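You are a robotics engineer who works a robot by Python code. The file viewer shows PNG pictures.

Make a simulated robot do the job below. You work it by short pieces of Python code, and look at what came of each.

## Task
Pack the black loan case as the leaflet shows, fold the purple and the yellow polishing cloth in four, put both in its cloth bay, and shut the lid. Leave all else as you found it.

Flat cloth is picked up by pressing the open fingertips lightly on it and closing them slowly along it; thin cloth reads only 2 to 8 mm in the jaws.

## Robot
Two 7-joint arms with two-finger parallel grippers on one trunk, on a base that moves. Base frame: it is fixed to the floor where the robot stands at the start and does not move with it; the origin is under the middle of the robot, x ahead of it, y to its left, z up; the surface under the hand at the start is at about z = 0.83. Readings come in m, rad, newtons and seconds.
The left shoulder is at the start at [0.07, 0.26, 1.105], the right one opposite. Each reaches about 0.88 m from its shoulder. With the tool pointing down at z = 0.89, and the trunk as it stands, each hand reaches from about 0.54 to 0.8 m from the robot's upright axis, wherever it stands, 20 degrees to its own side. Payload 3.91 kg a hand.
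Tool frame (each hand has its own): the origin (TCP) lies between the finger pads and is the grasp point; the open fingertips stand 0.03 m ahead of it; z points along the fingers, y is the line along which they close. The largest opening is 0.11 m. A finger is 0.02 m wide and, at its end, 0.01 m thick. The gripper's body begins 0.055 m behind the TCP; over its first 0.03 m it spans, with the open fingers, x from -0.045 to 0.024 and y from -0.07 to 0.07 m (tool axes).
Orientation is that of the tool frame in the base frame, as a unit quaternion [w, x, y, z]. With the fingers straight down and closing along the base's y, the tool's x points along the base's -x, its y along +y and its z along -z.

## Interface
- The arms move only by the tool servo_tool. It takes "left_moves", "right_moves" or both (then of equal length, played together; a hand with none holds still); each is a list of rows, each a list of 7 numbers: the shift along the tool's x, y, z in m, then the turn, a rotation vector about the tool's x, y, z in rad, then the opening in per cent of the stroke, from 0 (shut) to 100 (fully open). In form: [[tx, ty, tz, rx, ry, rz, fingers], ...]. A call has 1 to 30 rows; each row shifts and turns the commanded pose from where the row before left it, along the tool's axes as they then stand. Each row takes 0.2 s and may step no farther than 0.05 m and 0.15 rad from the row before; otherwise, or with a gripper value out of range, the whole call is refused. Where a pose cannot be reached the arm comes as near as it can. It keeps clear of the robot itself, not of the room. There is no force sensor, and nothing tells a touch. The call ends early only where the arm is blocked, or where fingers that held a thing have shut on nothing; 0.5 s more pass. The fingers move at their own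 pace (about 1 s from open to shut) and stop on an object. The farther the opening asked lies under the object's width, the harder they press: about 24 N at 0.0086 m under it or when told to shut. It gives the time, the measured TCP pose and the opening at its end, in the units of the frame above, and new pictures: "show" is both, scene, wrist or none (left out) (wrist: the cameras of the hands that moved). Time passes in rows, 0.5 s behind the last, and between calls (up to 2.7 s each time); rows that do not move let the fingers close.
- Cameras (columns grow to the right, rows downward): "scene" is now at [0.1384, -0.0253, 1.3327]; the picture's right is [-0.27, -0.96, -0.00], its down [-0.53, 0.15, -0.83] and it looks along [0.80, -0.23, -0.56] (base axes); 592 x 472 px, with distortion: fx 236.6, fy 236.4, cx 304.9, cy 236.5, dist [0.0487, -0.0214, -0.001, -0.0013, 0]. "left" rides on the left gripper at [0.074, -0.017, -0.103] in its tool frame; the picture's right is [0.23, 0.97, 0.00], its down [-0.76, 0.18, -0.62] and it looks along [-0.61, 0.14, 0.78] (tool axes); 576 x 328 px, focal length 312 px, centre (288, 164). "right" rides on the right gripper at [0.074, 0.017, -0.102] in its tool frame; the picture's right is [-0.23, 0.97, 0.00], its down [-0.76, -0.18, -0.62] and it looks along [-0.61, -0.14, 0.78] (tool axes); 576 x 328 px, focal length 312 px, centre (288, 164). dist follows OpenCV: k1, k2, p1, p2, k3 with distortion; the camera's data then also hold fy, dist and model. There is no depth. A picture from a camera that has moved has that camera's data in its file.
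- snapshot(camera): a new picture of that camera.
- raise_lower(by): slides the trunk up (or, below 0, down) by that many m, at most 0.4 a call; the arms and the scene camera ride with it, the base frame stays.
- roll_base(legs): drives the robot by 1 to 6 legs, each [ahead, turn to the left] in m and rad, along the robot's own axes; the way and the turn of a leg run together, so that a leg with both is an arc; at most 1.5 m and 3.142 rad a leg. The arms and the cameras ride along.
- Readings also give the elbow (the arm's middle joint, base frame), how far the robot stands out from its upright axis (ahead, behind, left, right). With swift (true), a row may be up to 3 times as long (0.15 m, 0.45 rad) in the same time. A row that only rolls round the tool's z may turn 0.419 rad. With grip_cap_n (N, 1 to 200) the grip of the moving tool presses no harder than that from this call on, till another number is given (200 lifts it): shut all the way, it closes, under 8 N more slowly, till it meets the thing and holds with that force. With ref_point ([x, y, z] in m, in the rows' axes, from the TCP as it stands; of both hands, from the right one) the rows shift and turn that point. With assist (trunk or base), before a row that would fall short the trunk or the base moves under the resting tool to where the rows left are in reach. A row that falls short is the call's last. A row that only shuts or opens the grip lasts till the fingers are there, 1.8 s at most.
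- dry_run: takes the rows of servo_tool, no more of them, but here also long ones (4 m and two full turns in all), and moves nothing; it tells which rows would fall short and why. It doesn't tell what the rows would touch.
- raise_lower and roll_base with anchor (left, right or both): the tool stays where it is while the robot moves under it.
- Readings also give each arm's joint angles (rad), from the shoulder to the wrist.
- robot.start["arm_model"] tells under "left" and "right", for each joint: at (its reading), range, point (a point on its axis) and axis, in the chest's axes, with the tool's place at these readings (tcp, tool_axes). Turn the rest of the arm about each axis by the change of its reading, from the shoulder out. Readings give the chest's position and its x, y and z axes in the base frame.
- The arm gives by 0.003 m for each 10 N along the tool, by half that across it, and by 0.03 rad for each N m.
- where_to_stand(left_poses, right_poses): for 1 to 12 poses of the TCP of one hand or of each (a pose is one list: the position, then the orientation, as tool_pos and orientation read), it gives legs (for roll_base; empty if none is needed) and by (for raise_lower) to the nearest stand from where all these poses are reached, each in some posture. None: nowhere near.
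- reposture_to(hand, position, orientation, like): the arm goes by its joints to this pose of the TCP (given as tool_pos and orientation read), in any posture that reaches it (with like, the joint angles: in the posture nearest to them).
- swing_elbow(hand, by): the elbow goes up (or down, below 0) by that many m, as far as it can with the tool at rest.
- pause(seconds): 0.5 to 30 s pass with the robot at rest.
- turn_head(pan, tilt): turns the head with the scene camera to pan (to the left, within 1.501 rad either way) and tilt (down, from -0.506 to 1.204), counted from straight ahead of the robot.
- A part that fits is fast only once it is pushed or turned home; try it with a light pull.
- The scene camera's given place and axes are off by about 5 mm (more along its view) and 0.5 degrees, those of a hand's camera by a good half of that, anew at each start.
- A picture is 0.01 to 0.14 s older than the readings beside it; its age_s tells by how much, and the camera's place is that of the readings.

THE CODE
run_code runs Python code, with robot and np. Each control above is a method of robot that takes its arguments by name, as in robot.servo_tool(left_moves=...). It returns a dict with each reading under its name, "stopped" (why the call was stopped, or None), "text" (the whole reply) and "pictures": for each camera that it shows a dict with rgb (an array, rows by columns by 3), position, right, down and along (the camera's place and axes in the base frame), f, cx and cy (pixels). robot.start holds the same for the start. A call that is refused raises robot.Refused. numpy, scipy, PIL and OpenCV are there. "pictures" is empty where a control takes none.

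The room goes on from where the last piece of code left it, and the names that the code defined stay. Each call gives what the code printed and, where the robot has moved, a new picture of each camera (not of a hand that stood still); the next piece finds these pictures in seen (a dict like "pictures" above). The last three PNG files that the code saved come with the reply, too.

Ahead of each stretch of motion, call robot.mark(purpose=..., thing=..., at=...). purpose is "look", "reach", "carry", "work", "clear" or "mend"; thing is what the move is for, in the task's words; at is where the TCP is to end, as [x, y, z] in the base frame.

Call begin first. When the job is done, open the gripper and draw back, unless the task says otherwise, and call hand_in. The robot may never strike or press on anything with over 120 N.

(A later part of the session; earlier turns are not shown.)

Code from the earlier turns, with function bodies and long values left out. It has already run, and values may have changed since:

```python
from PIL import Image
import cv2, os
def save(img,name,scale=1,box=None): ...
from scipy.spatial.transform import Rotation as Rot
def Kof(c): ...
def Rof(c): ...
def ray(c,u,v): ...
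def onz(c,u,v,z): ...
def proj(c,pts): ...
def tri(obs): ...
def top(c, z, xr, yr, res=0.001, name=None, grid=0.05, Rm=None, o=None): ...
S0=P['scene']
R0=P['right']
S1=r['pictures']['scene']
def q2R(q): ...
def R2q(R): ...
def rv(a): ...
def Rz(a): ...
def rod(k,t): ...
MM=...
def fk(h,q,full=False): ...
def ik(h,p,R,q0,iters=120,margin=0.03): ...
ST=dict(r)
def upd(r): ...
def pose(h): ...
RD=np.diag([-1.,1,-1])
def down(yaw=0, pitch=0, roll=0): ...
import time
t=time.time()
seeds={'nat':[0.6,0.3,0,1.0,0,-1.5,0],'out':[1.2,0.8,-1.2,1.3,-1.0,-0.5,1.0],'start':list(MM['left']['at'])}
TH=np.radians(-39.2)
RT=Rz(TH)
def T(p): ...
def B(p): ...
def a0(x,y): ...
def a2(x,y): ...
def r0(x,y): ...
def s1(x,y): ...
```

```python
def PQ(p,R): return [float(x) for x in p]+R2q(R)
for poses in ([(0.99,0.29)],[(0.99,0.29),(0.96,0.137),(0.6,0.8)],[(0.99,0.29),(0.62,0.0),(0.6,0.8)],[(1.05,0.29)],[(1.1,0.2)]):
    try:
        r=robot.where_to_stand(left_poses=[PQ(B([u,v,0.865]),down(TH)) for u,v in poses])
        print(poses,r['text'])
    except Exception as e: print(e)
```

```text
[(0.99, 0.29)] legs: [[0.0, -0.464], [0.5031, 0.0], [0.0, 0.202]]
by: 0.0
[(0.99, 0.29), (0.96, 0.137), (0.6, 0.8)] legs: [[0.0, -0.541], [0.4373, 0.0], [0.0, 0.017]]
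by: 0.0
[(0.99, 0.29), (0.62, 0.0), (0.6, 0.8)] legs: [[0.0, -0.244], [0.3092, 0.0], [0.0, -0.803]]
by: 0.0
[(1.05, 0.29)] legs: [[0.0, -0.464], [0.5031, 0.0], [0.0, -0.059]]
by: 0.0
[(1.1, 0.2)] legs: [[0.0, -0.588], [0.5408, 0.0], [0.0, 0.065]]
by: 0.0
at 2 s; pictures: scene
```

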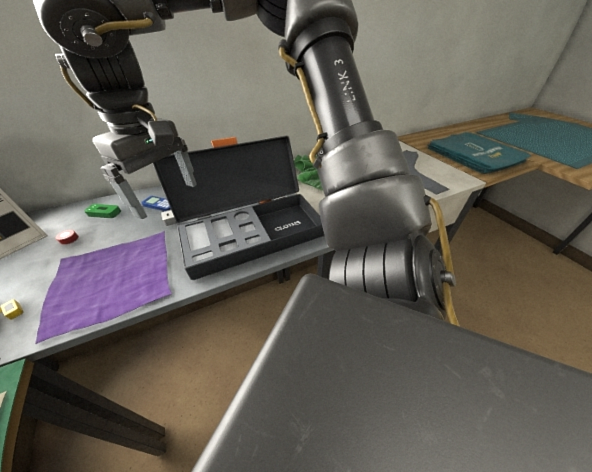

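```python
robot.mark(purpose="reach",thing="work table with the black loan case",at=[0.66,-0.41,1.25])
r=upd(robot.raise_lower(by=0.25)); print(r['stopped'])
r=upd(robot.roll_base(legs=[[0.1,-0.495],[0.16,-0.18]])); print(r['text'])
r=upd(robot.turn_head(pan=0.3,tilt=0.85))
S2=r['pictures']['scene']
save(S2['rgb'],'s0.png',2.5)
print(T([*ST['robot x, y, heading'][:2],0]))
```

```text
None
time_s: 8.6
left_tool_pos: [0.6638, -0.412, 1.2526]
left_orientation: [-0.001, 0.333, 0.943, -0.001]
left_grip_width: 0.1099
left_joint angles: [2.037, 0.068, -1.761, 1.478, -1.461, 0.48, 2.965]
left_elbow: [0.71, -0.174, 1.52]
right_tool_pos: [0.4044, -0.6764, 1.3344]
right_orientation: [-0.001, 0.334, 0.943, 0.0]
right_grip_width: 0.1099
right_joint angles: [2.534, 0.595, -2.321, 1.796, -1.3, 0.71, 2.569]
right_elbow: [0.157, -0.638, 1.61]
trunk travel left (down, up): [-0.864, 0.076]
robot x, y, heading: [0.2302, -0.1136, -0.682]
stands out: [0.57, 0.28, 0.33, 0.54]
chest position: [0.2289, -0.1133, 1.3544]
chest axes: [[0.7774, -0.6291, 0.0002], [0.6291, 0.7774, 0.0], [-0.0002, 0.0001, 1.0]]
head pan, tilt: [-1.152, 0.749]
[0.2501 0.0575 0.    ]
at 11 s; pictures: scene, right, left, s0.png
```

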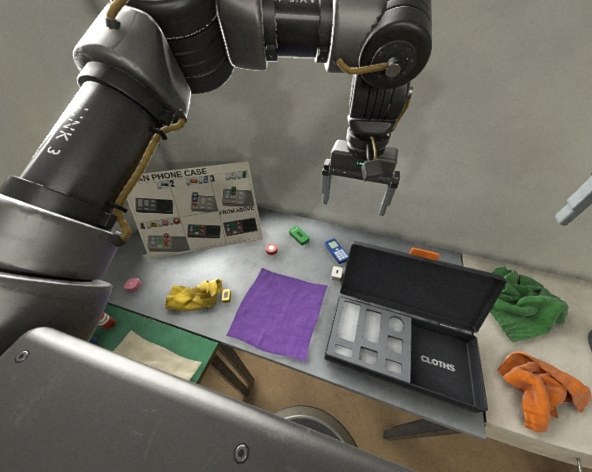

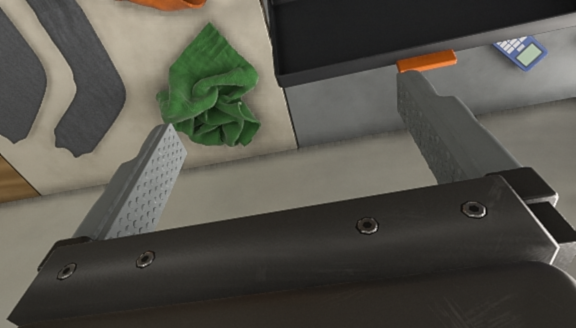

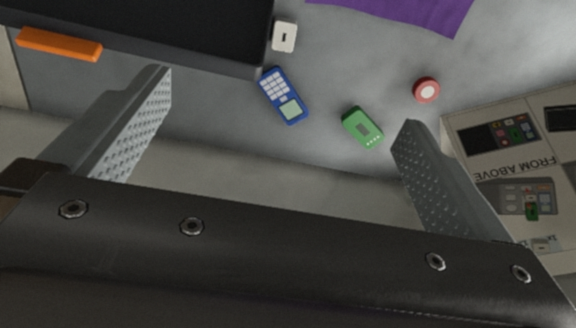

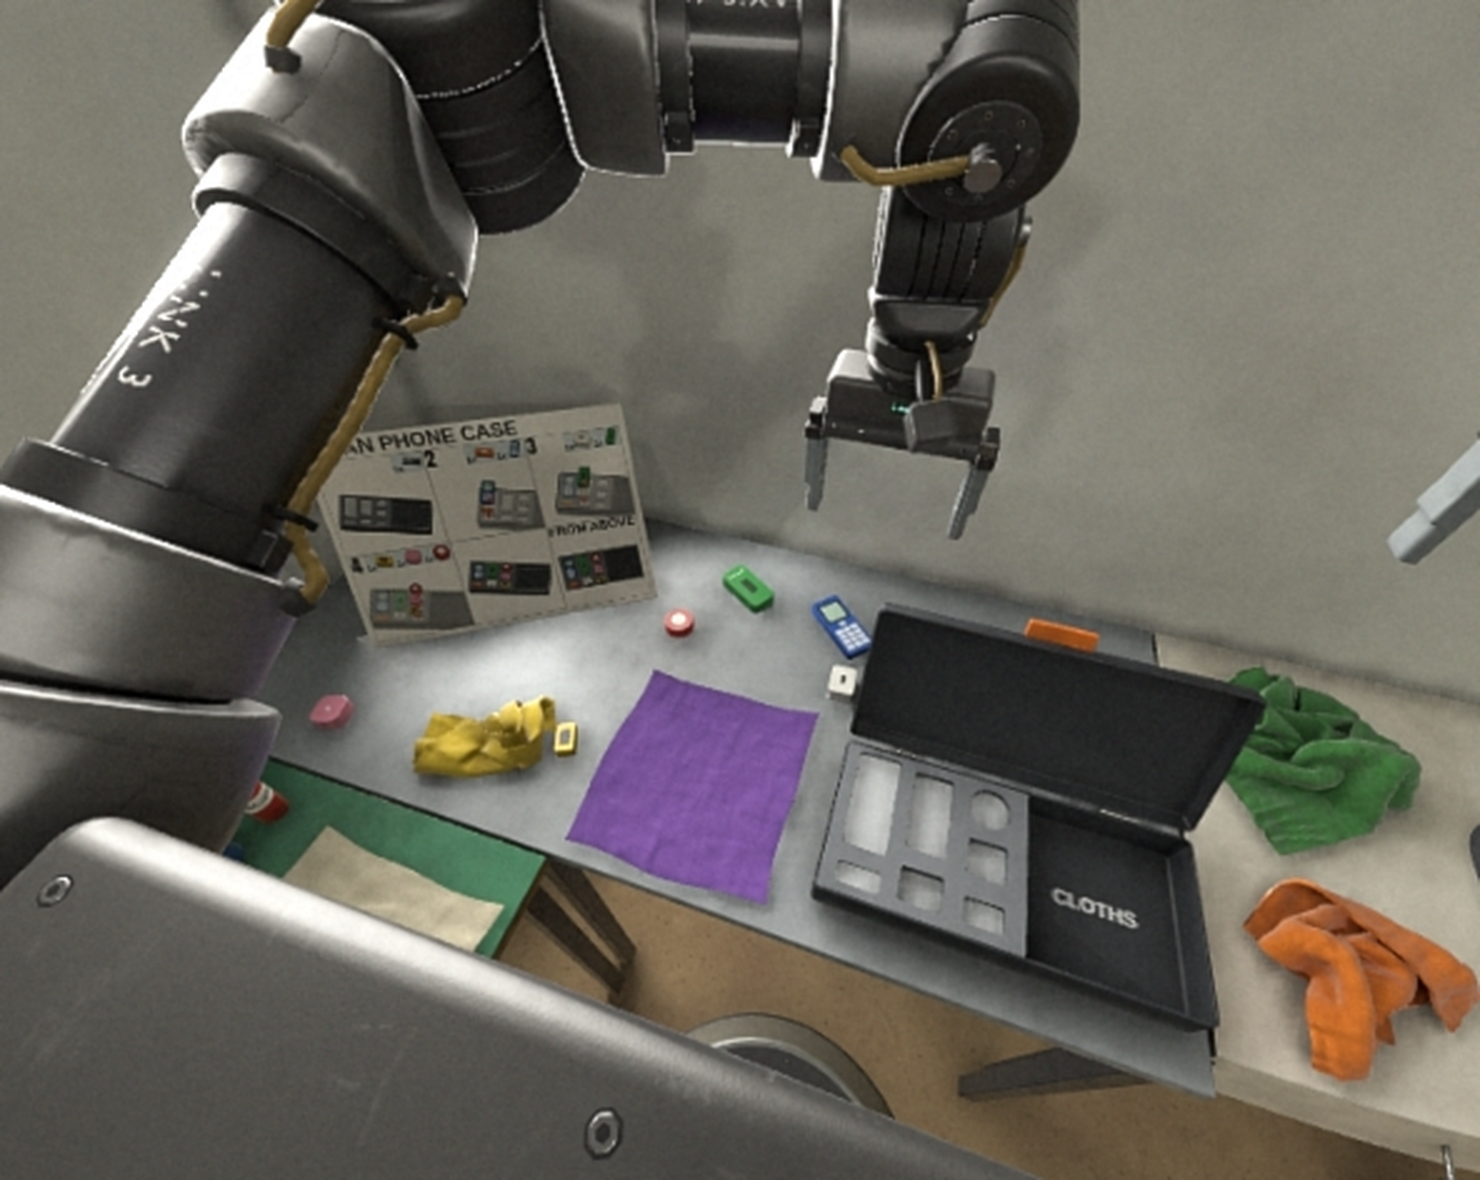

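```python
L2=seen['left'];R2=seen['right']
save(S2['rgb'],'s0.png',10,(125,155,270,262))
save(np.ascontiguousarray(L2['rgb'][::-1,::-1]),'s1.png',4,(0,40,340,328))
def topT(c,z,ur,vr,res=0.001,name=None,grid=0.05): return top(c,z,ur,vr,res,name,grid,Rm=RT)
topT(S2,0.83,(0.45,1.15),(-0.45,0.95),0.001,'t0.png',0.05);
```

```text
at 11 s; pictures: s0.png, s1.png, t0.png
```

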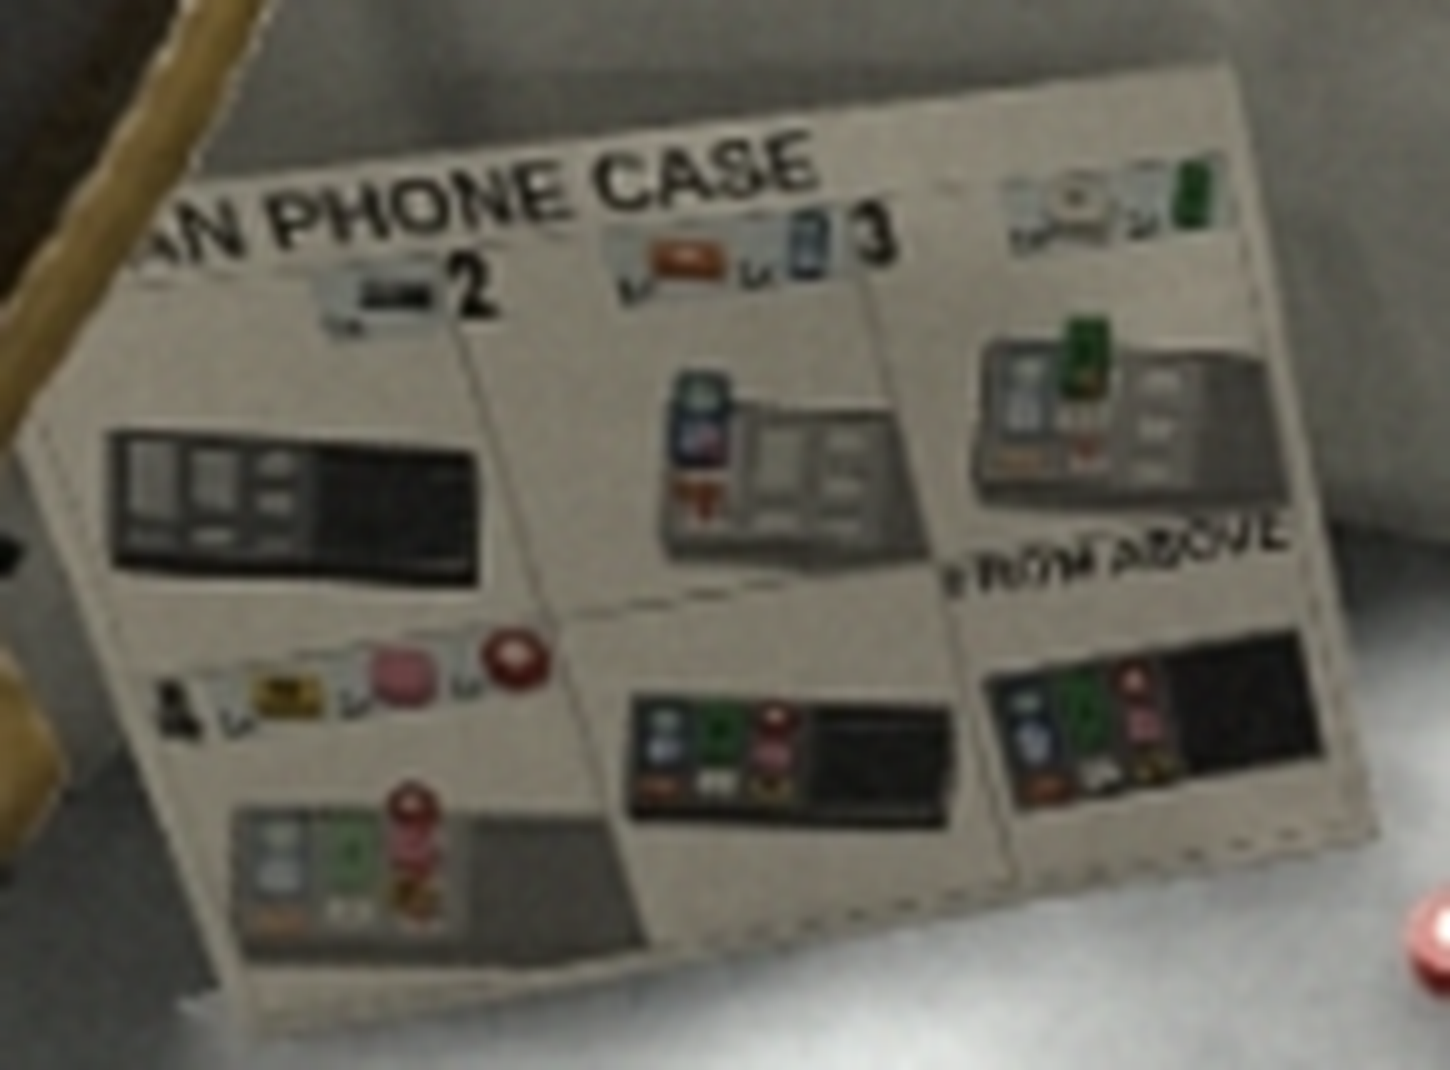

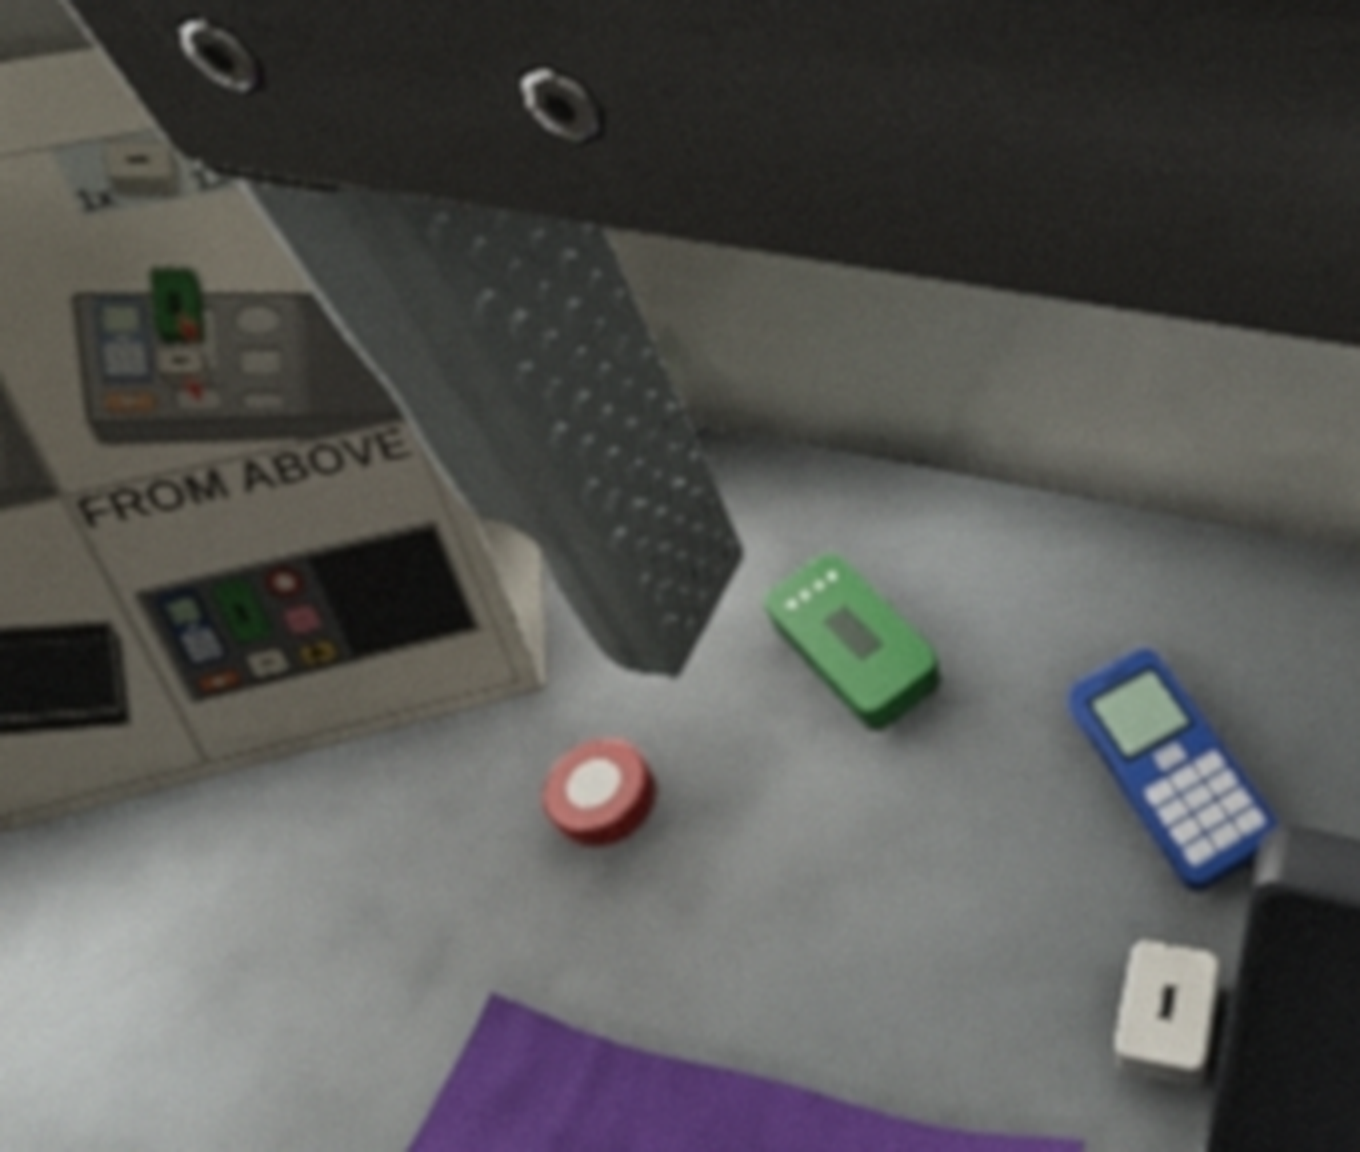

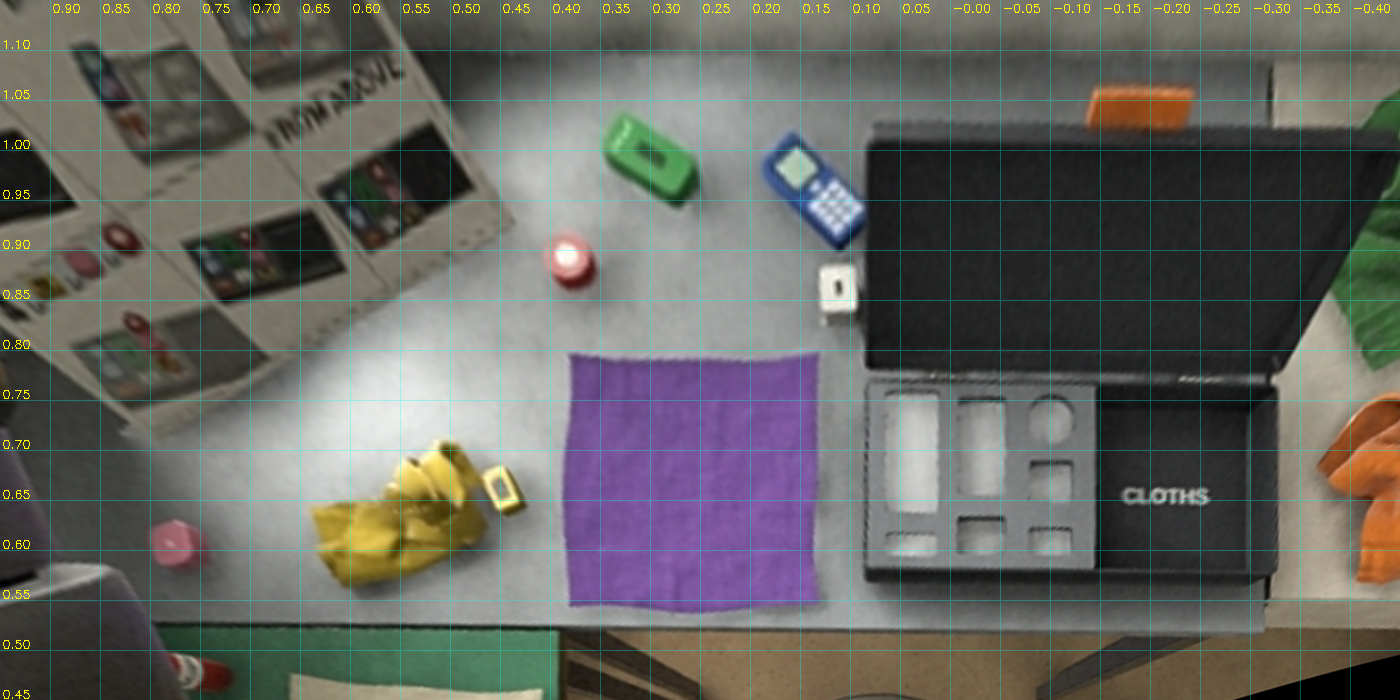

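```python
def avg(cam,n=8):
    acc=[];c=None
    for i in range(n):
        r=robot.snapshot(camera=cam); c=r['pictures'][cam]; acc.append(c['rgb'].astype(float))
    c=dict(c); c['rgb']=np.clip(np.mean(acc,0)+0.5,0,255).astype(np.uint8); c['std']=np.std(acc,0).mean(); return c
L2=avg('left',10);S2=avg('scene',8);R2=avg('right',4);print(L2['std'],S2['std'])
def enh(img,gain=1.0,sig=1.0,amt=1.0,gam=1.0):
    f=img.astype(np.float32); f=f+amt*(f-cv2.GaussianBlur(f,(0,0),sig)); f=np.clip(f*gain,0,255)
    return (255*(f/255)**gam).astype(np.uint8)
save(enh(np.ascontiguousarray(L2['rgb'][::-1,::-1]),2.0,1.2,1.8),'s1.png',8,(0,65,150,240))
save(enh(np.ascontiguousarray(L2['rgb'][::-1,::-1]),1.0,1.2,1.0,0.6),'s2.png',4,(230,170,576,328))
save(enh(S2['rgb'],1.0,1,0.5,0.6),'s0.png',7,(315,230,515,420))
```

```text
3.9679281370171 1.5051601860449122
at 11 s; pictures: s1.png, s2.png, s0.png
```

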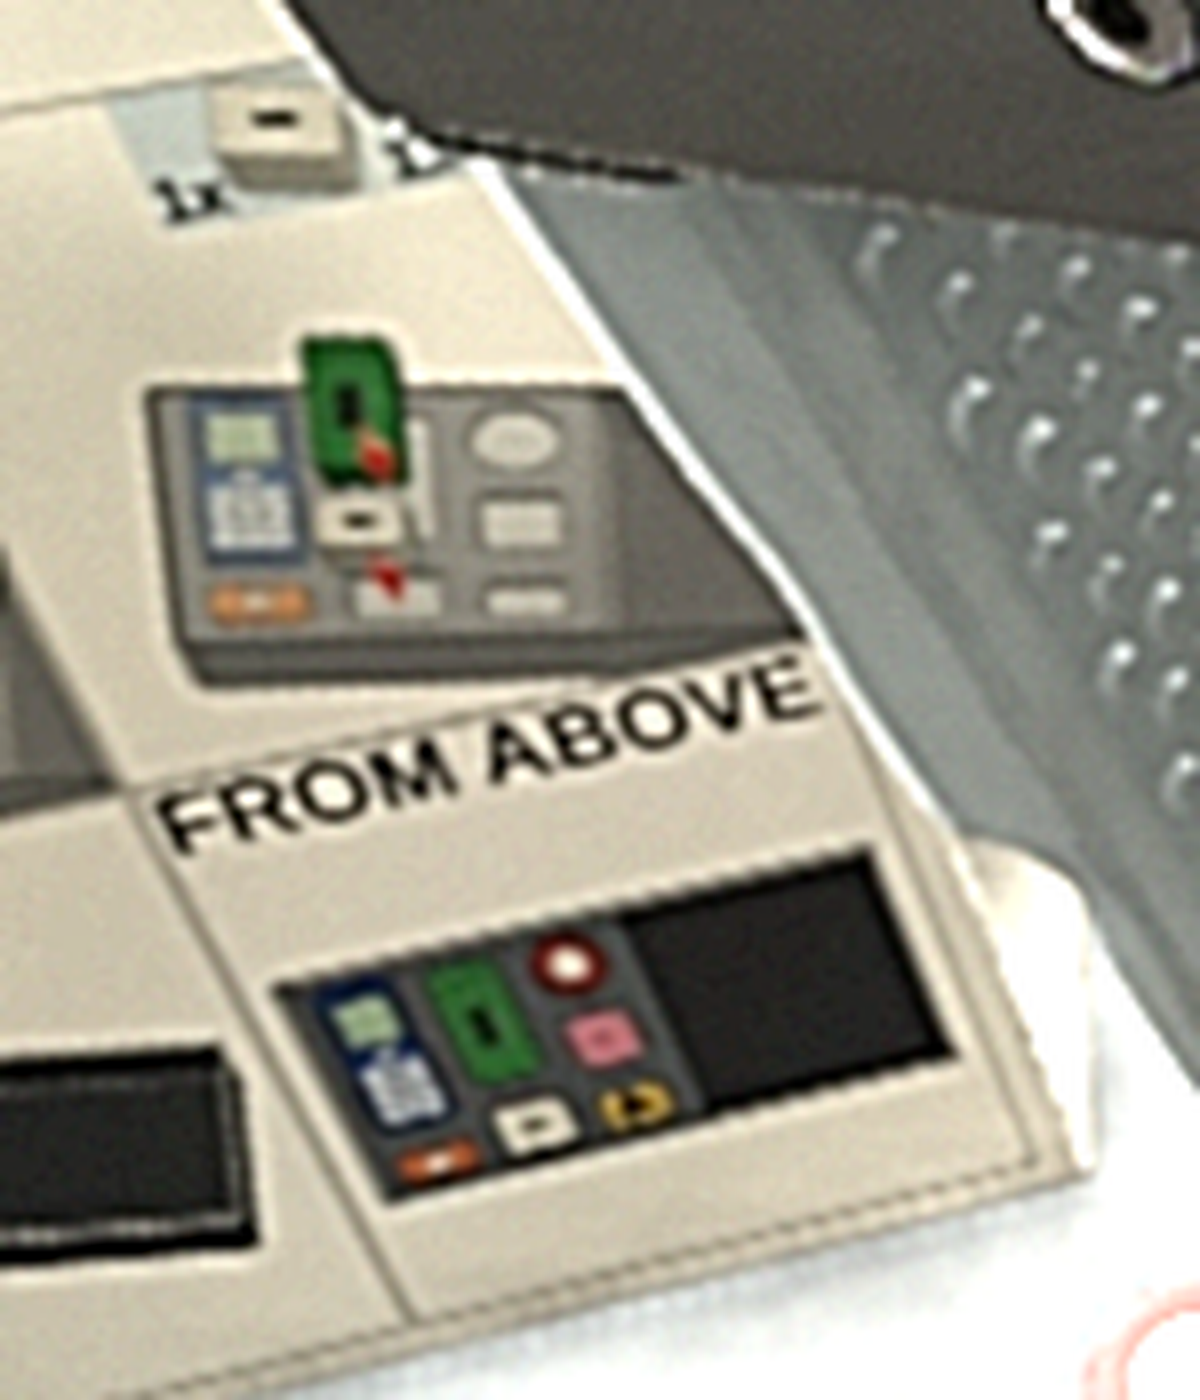

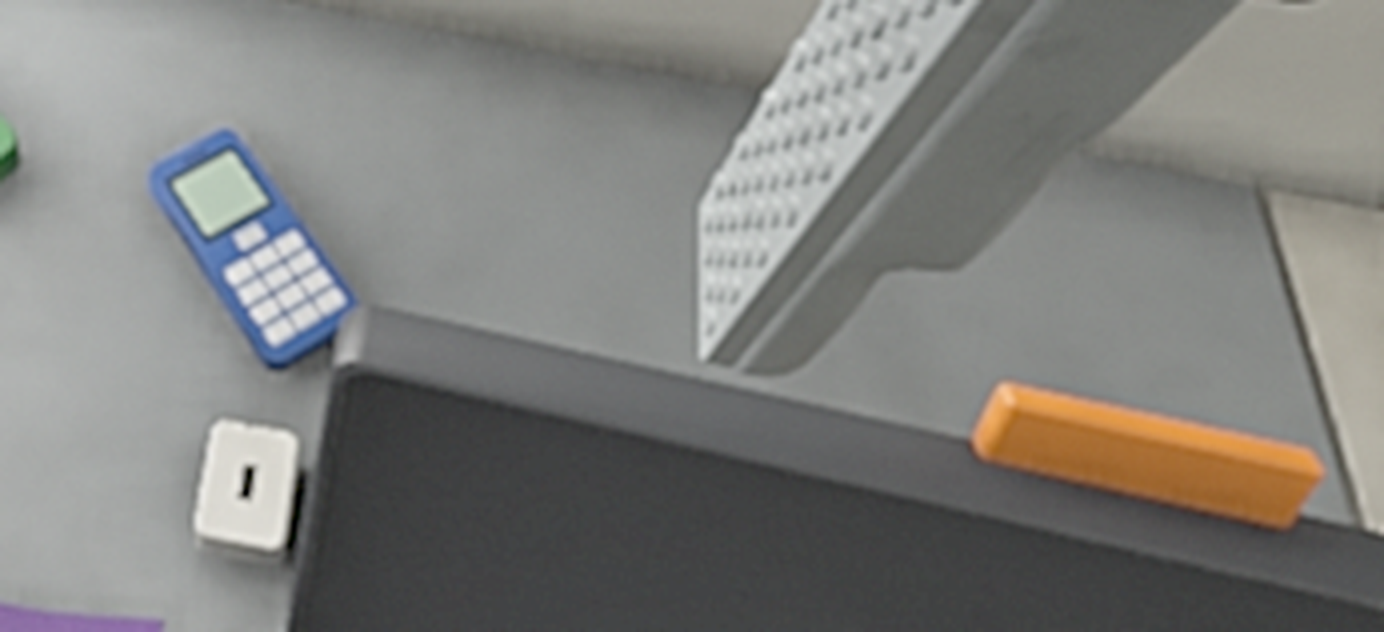

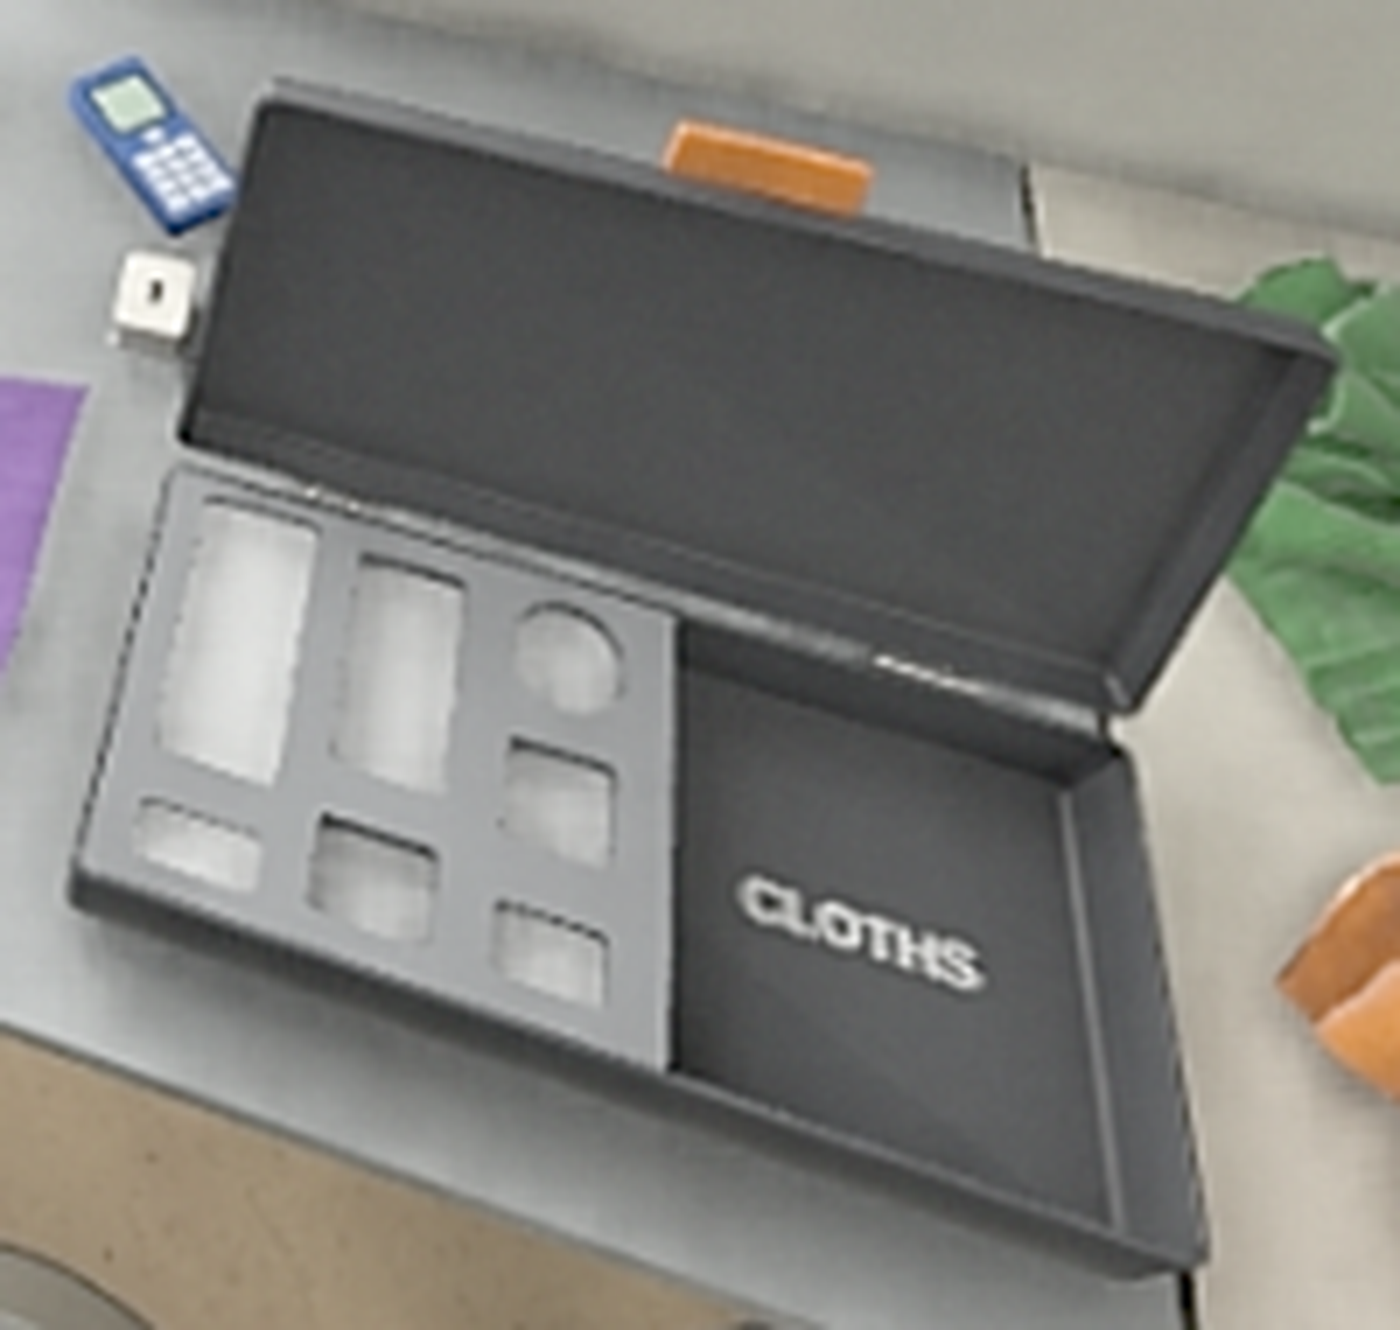

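```python
def s2(x,y): return (S2,315+x/7-0.5,230+y/7-0.5)
def l2(x,y): return (L2,576-(230+x/4)-0.5,328-(170+y/4)-0.5)
def r2(x,y): return (R2,220+x/4-0.5,y/4-0.5)
save(enh(R2['rgb'],1.0,1.2,1.0,0.6),'s2.png',4,(220,0,576,130))
for n,o in dict(lidTLin=[s2(258,101),l2(338,370)],lidTLout=[s2(272,80),l2(352,303)],tabL=[s2(678,122),l2(1000,384),a2(608,79)],tabR=[s2(873,165),l2(1325,462),a2(790,106)],
  lidTRin=[s2(1340,366),a2(1254,232),s1(724,342)],lidBL=[s2(180,441),a2(160,412),r0(617,400)],lidBR=[s2(1137,713),a2(1108,637),s1(748,481)],
  caseFL=[s2(70,872),a2(84,660),r0(797,42)],caseBL=[s2(170,464),a2(158,425),r0(627,378)],caseBR=[s2(1127,748),a2(1103,660)],caseFR=[s2(1209,1266),a2(1278,1025)],
  hingeL=[s2(335,500),r0(480,340),a2(240,438)],hingeR=[s2(928,672),a2(920,608)],foamBR=[s2(677,617),a2(636,545),r0(153,205)],foamFR=[s2(668,1070),a2(680,842)],
  ).items():
    p,e=tri(o);print(n,T(p),e)
for z in (0.835,0.845):
    print(T(onz(*a2(676,548),z)),T(onz(*a2(800,575),z)),T(onz(*s1(650,505),z)),T(onz(*s1(675,501),z)))
```

```text
lidTLin [0.8257 0.0828 1.039 ] [array([0., 0.]), array([0.1, 0. ])]
lidTLout [0.8507 0.0809 1.0253] [array([-0.5, -0.1]), array([-1.3, -0.3])]
tabL [ 0.8549 -0.0756  1.0507] [array([ 0.2, -0.2]), array([ 1.3, -0.5]), array([0.3, 0. ])]
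tabR [ 0.8526 -0.146   1.0519] [array([0.4, 0.2]), array([2.9, 0.1]), array([ 0.5, -0.4])]
lidTRin [ 0.8207 -0.303   1.0378] [array([ 1. , -0.1]), array([1.2, 0.6]), array([-1.2,  0.3])]
lidBL [0.7567 0.0817 0.8771] [array([ 0.3, -0. ]), array([-0.1, -0. ]), array([ 0.3, -0.1])]
lidBR [ 0.7557 -0.3062  0.8751] [array([-0.2, -0. ]), array([-0.4,  0.6]), array([ 0.1, -0.6])]
caseFL [0.5712 0.0842 0.8738] [array([ 1. , -0.9]), array([0.3, 0.7]), array([ 3.9, -0.3])]
caseBL [0.743  0.082  0.8778] [array([0.8, 0.4]), array([-0.5,  0.1]), array([0.5, 1.1])]
caseBR [ 0.7382 -0.2993  0.8777] [array([0., 0.]), array([-0., -0.])]
caseFR [ 0.5645 -0.2977  0.88  ] [array([-0.3, -0.1]), array([0.3, 0.1])]
hingeL [0.7457 0.0214 0.883 ] [array([-3. , -0.9]), array([9.6, 2.2]), array([7.2, 1.1])]
hingeR [ 0.748  -0.2348  0.8741] [array([2. , 0.7]), array([-2.5, -0.4])]
foamBR [ 0.7427 -0.1314  0.8765] [array([-0.1, -0.9]), array([-0.2, -0.3]), array([-0.5, -3.3])]
foamFR [ 0.5691 -0.1298  0.8773] [array([-0., -0.]), array([0.1, 0. ])]
[ 0.8035 -0.1677  0.835 ] [ 0.8056 -0.2197  0.835 ] [ 0.8157 -0.1794  0.835 ] [ 0.8094 -0.2147  0.835 ]
[ 0.7898 -0.163   0.845 ] [ 0.7918 -0.2139  0.845 ] [ 0.8013 -0.1758  0.845 ] [ 0.795  -0.2104  0.845 ]
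at 11 s; pictures: s2.png
```

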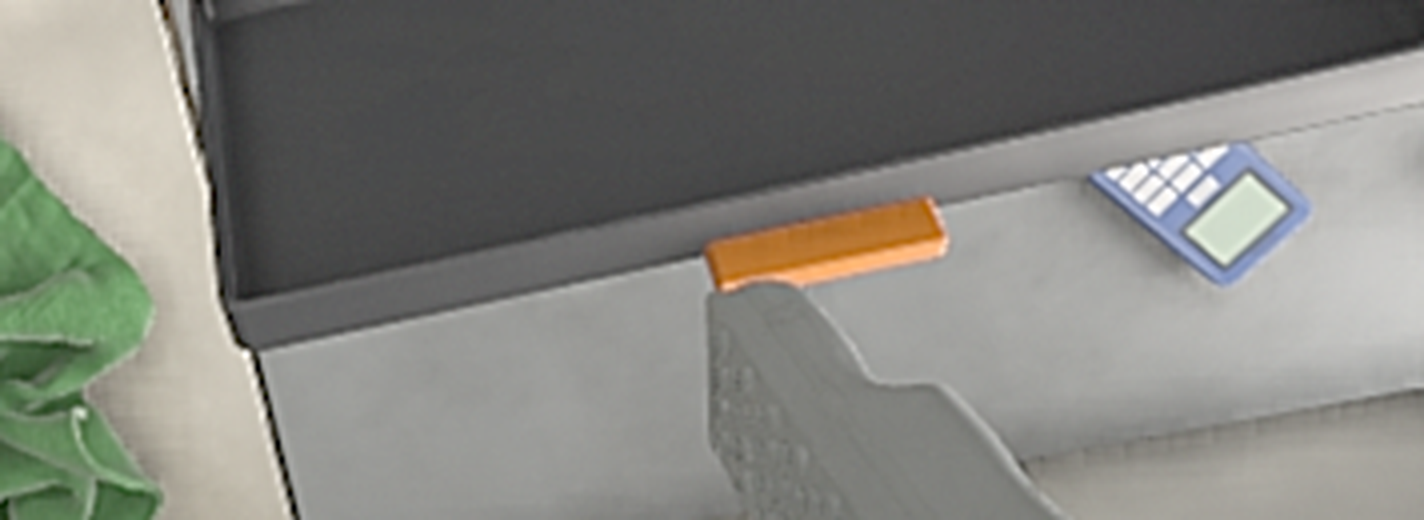

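```python
from scipy.spatial.transform import Slerp
D=np.radians
def chest(): return np.array(ST['chest position']),np.array(ST['chest axes']).T
def poseT(h):
    p,R=pose(h); return RT.T@p,RT.T@R
def toC(p,R,ch=None):
    c,Rc=ch or chest(); return Rc.T@(RT@np.array(p,float)-c),Rc.T@RT@R
def frC(p,ch=None):
    c,Rc=ch or chest(); return (np.array(p)@Rc.T+c)@RT
def ang(Ra,Rb): return np.linalg.norm(Rot.from_matrix(Ra.T@Rb).as_rotvec())
def path(start,wps,v=0.045,w=0.13,n=None,ease=True):
    """start=(p,R,g); wps=[(p,R,g[,v])]; returns samples [(p,R,g)] (table frame)"""
    P=[start]+[x[:3] for x in wps]; L=[]
    for a,b,x in zip(P,P[1:],wps):
        vv=x[3] if len(x)>3 else v
        L.append(max(np.linalg.norm(np.array(b[0])-a[0])/vv,ang(a[1],b[1])/(w*min(1,max(vv/v,0.3))),1e-6))
    S=np.r_[0,np.cumsum(L)]
    N=n or int(np.ceil(S[-1]+(1.0 if ease else 0)-1e-6)); N=max(N,1)
    wt=np.ones(N)
    if ease and N>2: wt[0]=0.55;wt[-1]=0.45
    ss=np.cumsum(wt)/wt.sum()*S[-1]; out=[]
    for s in ss:
        i=min(np.searchsorted(S,s-1e-9)-1,len(L)-1); i=max(i,0); t=min((s-S[i])/L[i],1)
        a,b=P[i],P[i+1]
        out.append((np.array(a[0])*(1-t)+np.array(b[0])*t,a[1]@rv(t*Rot.from_matrix(a[1].T@b[1]).as_rotvec()),a[2]*(1-t)+b[2]*t))
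    return out
def rows(start,smp):
    p,R=start[0],start[1];out=[]
    for q,Q,g in smp:
        out.append([float(x) for x in (*(R.T@(q-p)),*Rot.from_matrix(R.T@Q).as_rotvec(),min(100,max(0,g)))]);p,R=q,Q
    return out
G={'left':100.,'right':100.}
def cur(h): return (*poseT(h),G[h])
def gp(w): return w/0.11*100
def sim(h,smp,q0=None,ch=None,verbose=True,every=3):
    q=np.array(ST[h+'_joint angles'] if q0 is None else q0);Q=[];worst=0
    for i,(p,R,g) in enumerate(smp):
        q,e=ik(h,*toC(p,R,ch),q);Q.append(q);worst=max(worst,e)
        if verbose and (i%every==0 or i==len(smp)-1): print(i,np.round(p,3),np.round(q,2),'e%.3f'%e,'elb',np.round(frC(fk(h,q,True)[2][3],ch),2))
    return Q,worst
def dry(h,smp,st=None):
    st=st or cur(h)
    if len(smp)>30:
        idx=np.unique(np.round(np.linspace(0,len(smp)-1,30)).astype(int)); smp=[smp[i] for i in idx]
    return robot.dry_run(**{h+'_moves':rows(st,smp)})['text']
def rep(h):
    p,R=poseT(h);print(h,'p',p,'z',R[:,2].round(3),'x',R[:,0].round(3),'w',ST[h+'_grip_width'],'q',ST[h+'_joint angles'],'elb',T(ST[h+'_elbow']).round(3))
def run(left=None,right=None,starts=None,**kw):
    d={k:list(v) for k,v in (('left',left),('right',right)) if v is not None}
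    N=max(len(v) for v in d.values())
    for k in d: d[k]+= [d[k][-1]]*(N-len(d[k]))
    rr={k:rows((starts or {}).get(k) or cur(k),d[k]) for k in d}
    nc=int(np.ceil(N/30)); cuts=np.round(np.linspace(0,N,nc+1)).astype(int)
    for a,b in zip(cuts,cuts[1:]):
        r=upd(robot.servo_tool(**{k+'_moves':rr[k][a:b] for k in rr},**kw))
        for k in d: G[k]=d[k][b-1][2]; CMD[k]=d[k][b-1]
        if r['stopped']: print('STOPPED',r['stopped']);print(r['text']);break
    for k in d:
        rep(k);p,R=poseT(k);print('   err mm',((p-d[k][-1][0])*1000).round(1),'deg %.2f'%np.degrees(ang(R,d[k][-1][1])))
    print('t',ST['time_s'],'chest z',ST['chest position'][2])
    return r
CMD={}
def mark(purpose,thing,p): robot.mark(purpose=purpose,thing=thing,at=[float(x) for x in B(p)])
HG=np.array([0.750,0,0.876])
def lidpose(th,r=0.14,v=0.078,sx=1,tilt=0):
    er=np.array([-np.cos(th),0,np.sin(th)]);n=np.array([np.sin(th),0,np.cos(th)])
    z=np.array([0,-1.,0])*np.cos(tilt)+er*np.sin(tilt); x=sx*(er*np.cos(tilt)+np.array([0,1.,0])*np.sin(tilt))
    return HG+r*er+0.0135*n+[0,v,0],np.c_[x,np.cross(z,x),z]
for sx in (1,-1):
    print('sx',sx)
    pre=lidpose(D(114),v=0.15,sx=sx)
    wps=[(pre[0]+[0,0.03,0.1],pre[1],50),(*pre,50)]+[(*lidpose(D(t),sx=sx),30) for t in (114,95,75,55,35,12)]
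    smp=path(cur('left'),wps); sim('left',smp,every=4); print(dry('left',smp))
```

```text
sx 1
0 [0.776 0.103 1.248] [ 2.03  0.08 -1.78  1.45 -1.44  0.53  2.97] e0.002 elb [0.66 0.32 1.52]
4 [0.786 0.12  1.214] [ 1.86  0.15 -1.79  1.17 -1.44  0.79  2.97] e0.016 elb [0.68 0.35 1.46]
8 [0.796 0.138 1.18 ] [ 1.71  0.17 -1.87  0.87 -1.44  1.13  2.97] e0.031 elb [0.69 0.35 1.4 ]
12 [0.805 0.155 1.146] [ 1.54  0.1  -2.16  0.53 -1.44  1.7   2.97] e0.043 elb [0.7  0.33 1.33]
16 [0.815 0.173 1.113] [ 1.35  0.17 -2.11  0.4  -1.44  1.98  2.97] e0.124 elb [0.68 0.36 1.25]
20 [0.819 0.15  0.999] [ 1.03  0.03 -1.92  0.06 -1.44  1.96  2.97] e0.058 elb [0.64 0.3  1.15]
24 [0.779 0.078 1.013] [ 1.05 -0.04 -1.38  0.06 -1.44  1.39  2.88] e0.043 elb [0.65 0.27 1.17]
28 [0.708 0.078 1.008] [ 0.97 -0.08 -1.64  0.06 -1.44  1.66  2.27] e0.087 elb [0.63 0.26 1.14]
32 [0.648 0.078 0.971] [ 0.84 -0.09 -1.72  0.06 -1.44  1.74  1.61] e0.101 elb [0.59 0.25 1.1 ]
36 [0.616 0.078 0.918] [ 0.72 -0.07 -1.61  0.06 -1.44  1.63  1.06] e0.082 elb [0.57 0.26 1.07]
left hand would fall short: row 4, 5, 6, 7, 8, 9, 10, 11, 12, 13, 14, 15, 16, 17, 18, 19, 20, 21, 22, 23, 24, 25, 26, 27, 28, 29, 30 (row 4: joint 5, 7 at its end (1 is at the shoulder); short by 0.019 m and 0.244 rad; another posture of the arm reaches the last pose; with assist the robot looks for a place from which the rows are in reach)
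sx -1
0 [0.777 0.103 1.247] [ 2.01  0.12 -1.72  1.55 -1.42  0.41  2.97] e0.000 elb [0.66 0.33 1.51]
4 [0.789 0.125 1.205] [ 1.79  0.48 -1.6   1.88 -1.09  0.06  2.76] e0.000 elb [0.66 0.46 1.43]
8 [0.8   0.146 1.164] [ 1.48  0.75 -1.55  1.92 -0.62  0.04  2.17] e0.000 elb [0.62 0.55 1.33]
12 [0.812 0.168 1.122] [ 1.19  0.8  -1.53  1.67 -0.22  0.5   1.65] e0.000 elb [0.58 0.57 1.25]
16 [0.819 0.159 1.027] [ 0.99  0.6  -1.56  1.23 -0.02  0.94  1.4 ] e0.000 elb [0.59 0.51 1.17]
20 [0.792 0.078 1.008] [ 0.96  0.49 -1.63  1.29  0.07  0.77  1.2 ] e0.000 elb [0.6  0.47 1.15]
24 [0.722 0.078 1.013] [ 0.98  0.59 -1.8   1.57  0.22  0.59  0.68] e0.000 elb [0.59 0.5  1.16]
28 [0.66  0.078 0.982] [ 0.94  0.6  -1.95  1.67  0.36  0.52  0.1 ] e0.000 elb [0.58 0.51 1.15]
32 [0.62  0.078 0.925] [ 0.86  0.55 -2.08  1.57  0.5   0.55 -0.45] e0.000 elb [0.56 0.49 1.12]
33 [0.616 0.078 0.918] [ 0.85  0.54 -2.09  1.56  0.52  0.55 -0.51] e0.000 elb [0.56 0.49 1.12]
every row is in reach
at 11 s; pictures: scene
```

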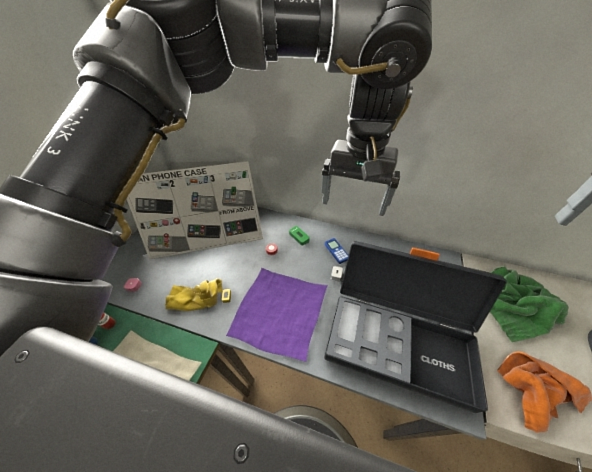

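```python
pre=lidpose(D(114),v=0.145,sx=-1)
smp=path(cur('left'),[(pre[0]+[0,0.025,0.08],pre[1]@rv([0,0,0]),55),(*pre,50)])
print(len(smp),dry('left',smp))
mark('reach','lid of the black loan case',pre[0])
r=run(left=smp)
L3=avg('left',6);S3=avg('scene',4)
def draw(c,lines,name,scale=2.5,box=None,gam=0.7,flip=False,pts=None):
    im=enh(c['rgb'],1,1,0.5,gam); H,W=im.shape[:2]; box=box or (0,0,W,H)
    im=np.array(Image.fromarray(im).crop(box).resize((int((box[2]-box[0])*scale),int((box[3]-box[1])*scale)),Image.LANCZOS))
    for ln in lines:
        ln=np.array(ln,float); dense=np.concatenate([np.linspace(a,b,8) for a,b in zip(ln,ln[1:])])
        uv=(proj(c,dense@RT.T)+0.5-box[:2])*scale-0.5
        if np.abs(uv).max()<2e4: cv2.polylines(im,[np.round(uv*16).astype(np.int32)],False,(255,0,0),1,cv2.LINE_AA,4)
    for p in (pts or []):
        uv=(proj(c,B(p))[0]+0.5-box[:2])*scale-0.5; cv2.drawMarker(im,tuple(int(round(x)) for x in uv),(0,255,255),cv2.MARKER_CROSS,12,1)
    if flip: im=im[::-1,::-1]
    Image.fromarray(np.ascontiguousarray(im)).save(name)
def lidlines(th):
    er=np.array([-np.cos(th),0,np.sin(th)]);n=np.array([np.sin(th),0,np.cos(th)]);o=[]
    for d in (0,0.027):
        o.append([HG+er*r_+n*d+[0,v,0] for r_,v in ((0.005,0.082),(0.179,0.082),(0.179,-0.302),(0.005,-0.302),(0.005,0.082))])
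    return o
draw(L3,lidlines(D(114)),'s0.png')
```

```text
18 every row is in reach
left p [0.8182 0.1452 0.9982] z [-0.004 -1.    -0.001] x [-0.411  0.003 -0.912] w 0.0562 q [0.984, 0.531, -1.672, 1.133, 0.147, 0.972, 1.477] elb [0.601 0.483 1.162]
   err mm [-1.1  0.2 -0.2] deg 0.34
t 14.6 chest z 1.3544
at 15 s; pictures: scene, left, s0.png
```

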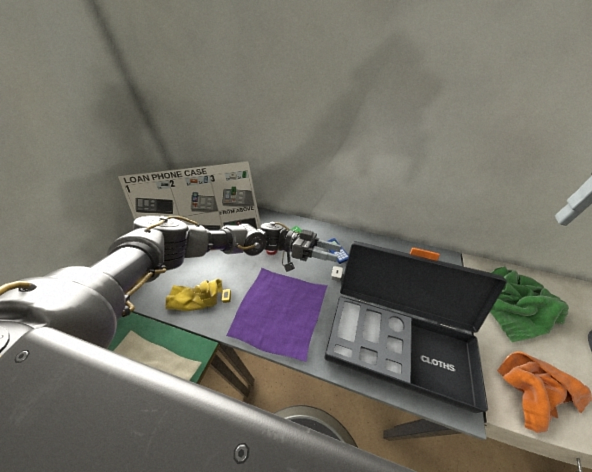

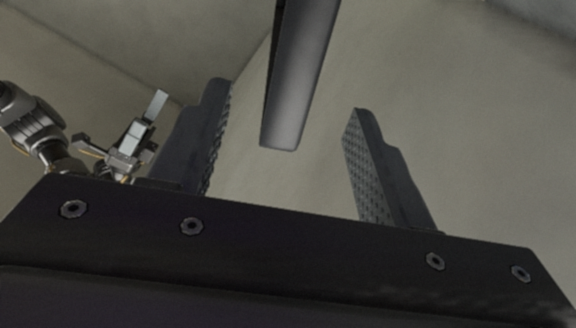

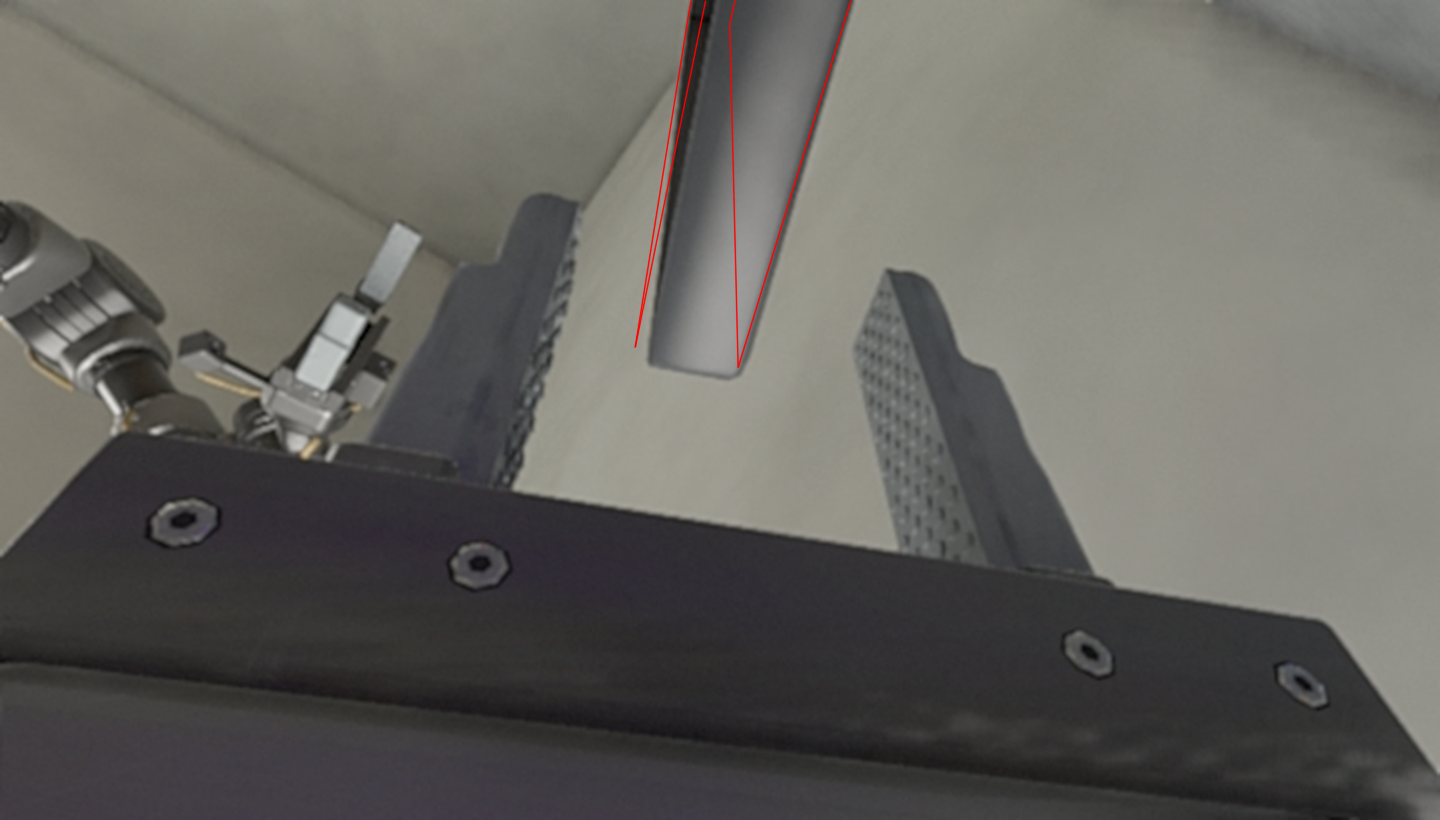

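```python
g0=lidpose(D(115),sx=-1)
mark('reach','lid of the black loan case',g0[0])
smp=path(cur('left'),[(*g0,45,0.03)]); smp+=[(*g0,gp(0.030))]
r=run(left=smp,grip_cap_n=15)
arc=[(*lidpose(D(t),sx=-1),gp(0.030)) for t in np.linspace(115,14,22)]
mark('work','lid of the black loan case',arc[-1][0])
smp=path(cur('left'),arc,w=0.11)
r=run(left=smp)
S4=avg('scene',6);R4=avg('right',6)
draw(S4,lidlines(D(14)),'s0.png',6,(290,230,520,430),gam=0.6)
```

```text
left p [0.8223 0.0785 0.997 ] z [ 0.003 -1.     0.001] x [-0.419 -0.002 -0.908] w 0.0311 q [0.976, 0.41, -1.649, 1.101, 0.115, 0.878, 1.466] elb [0.614 0.442 1.151]
   err mm [ 0.9  0.5 -0.2] deg 0.25
t 16.5 chest z 1.3544
left p [0.6176 0.0777 0.9237] z [-0.    -1.     0.003] x [ 0.97  -0.001 -0.242] w 0.0314 q [0.887, 0.522, -2.161, 1.562, 0.592, 0.534, -0.435] elb [0.571 0.485 1.127]
   err mm [ 0.1 -0.3  0.7] deg 0.16
t 20.5 chest z 1.3552
at 21 s; pictures: scene, left, s0.png
```

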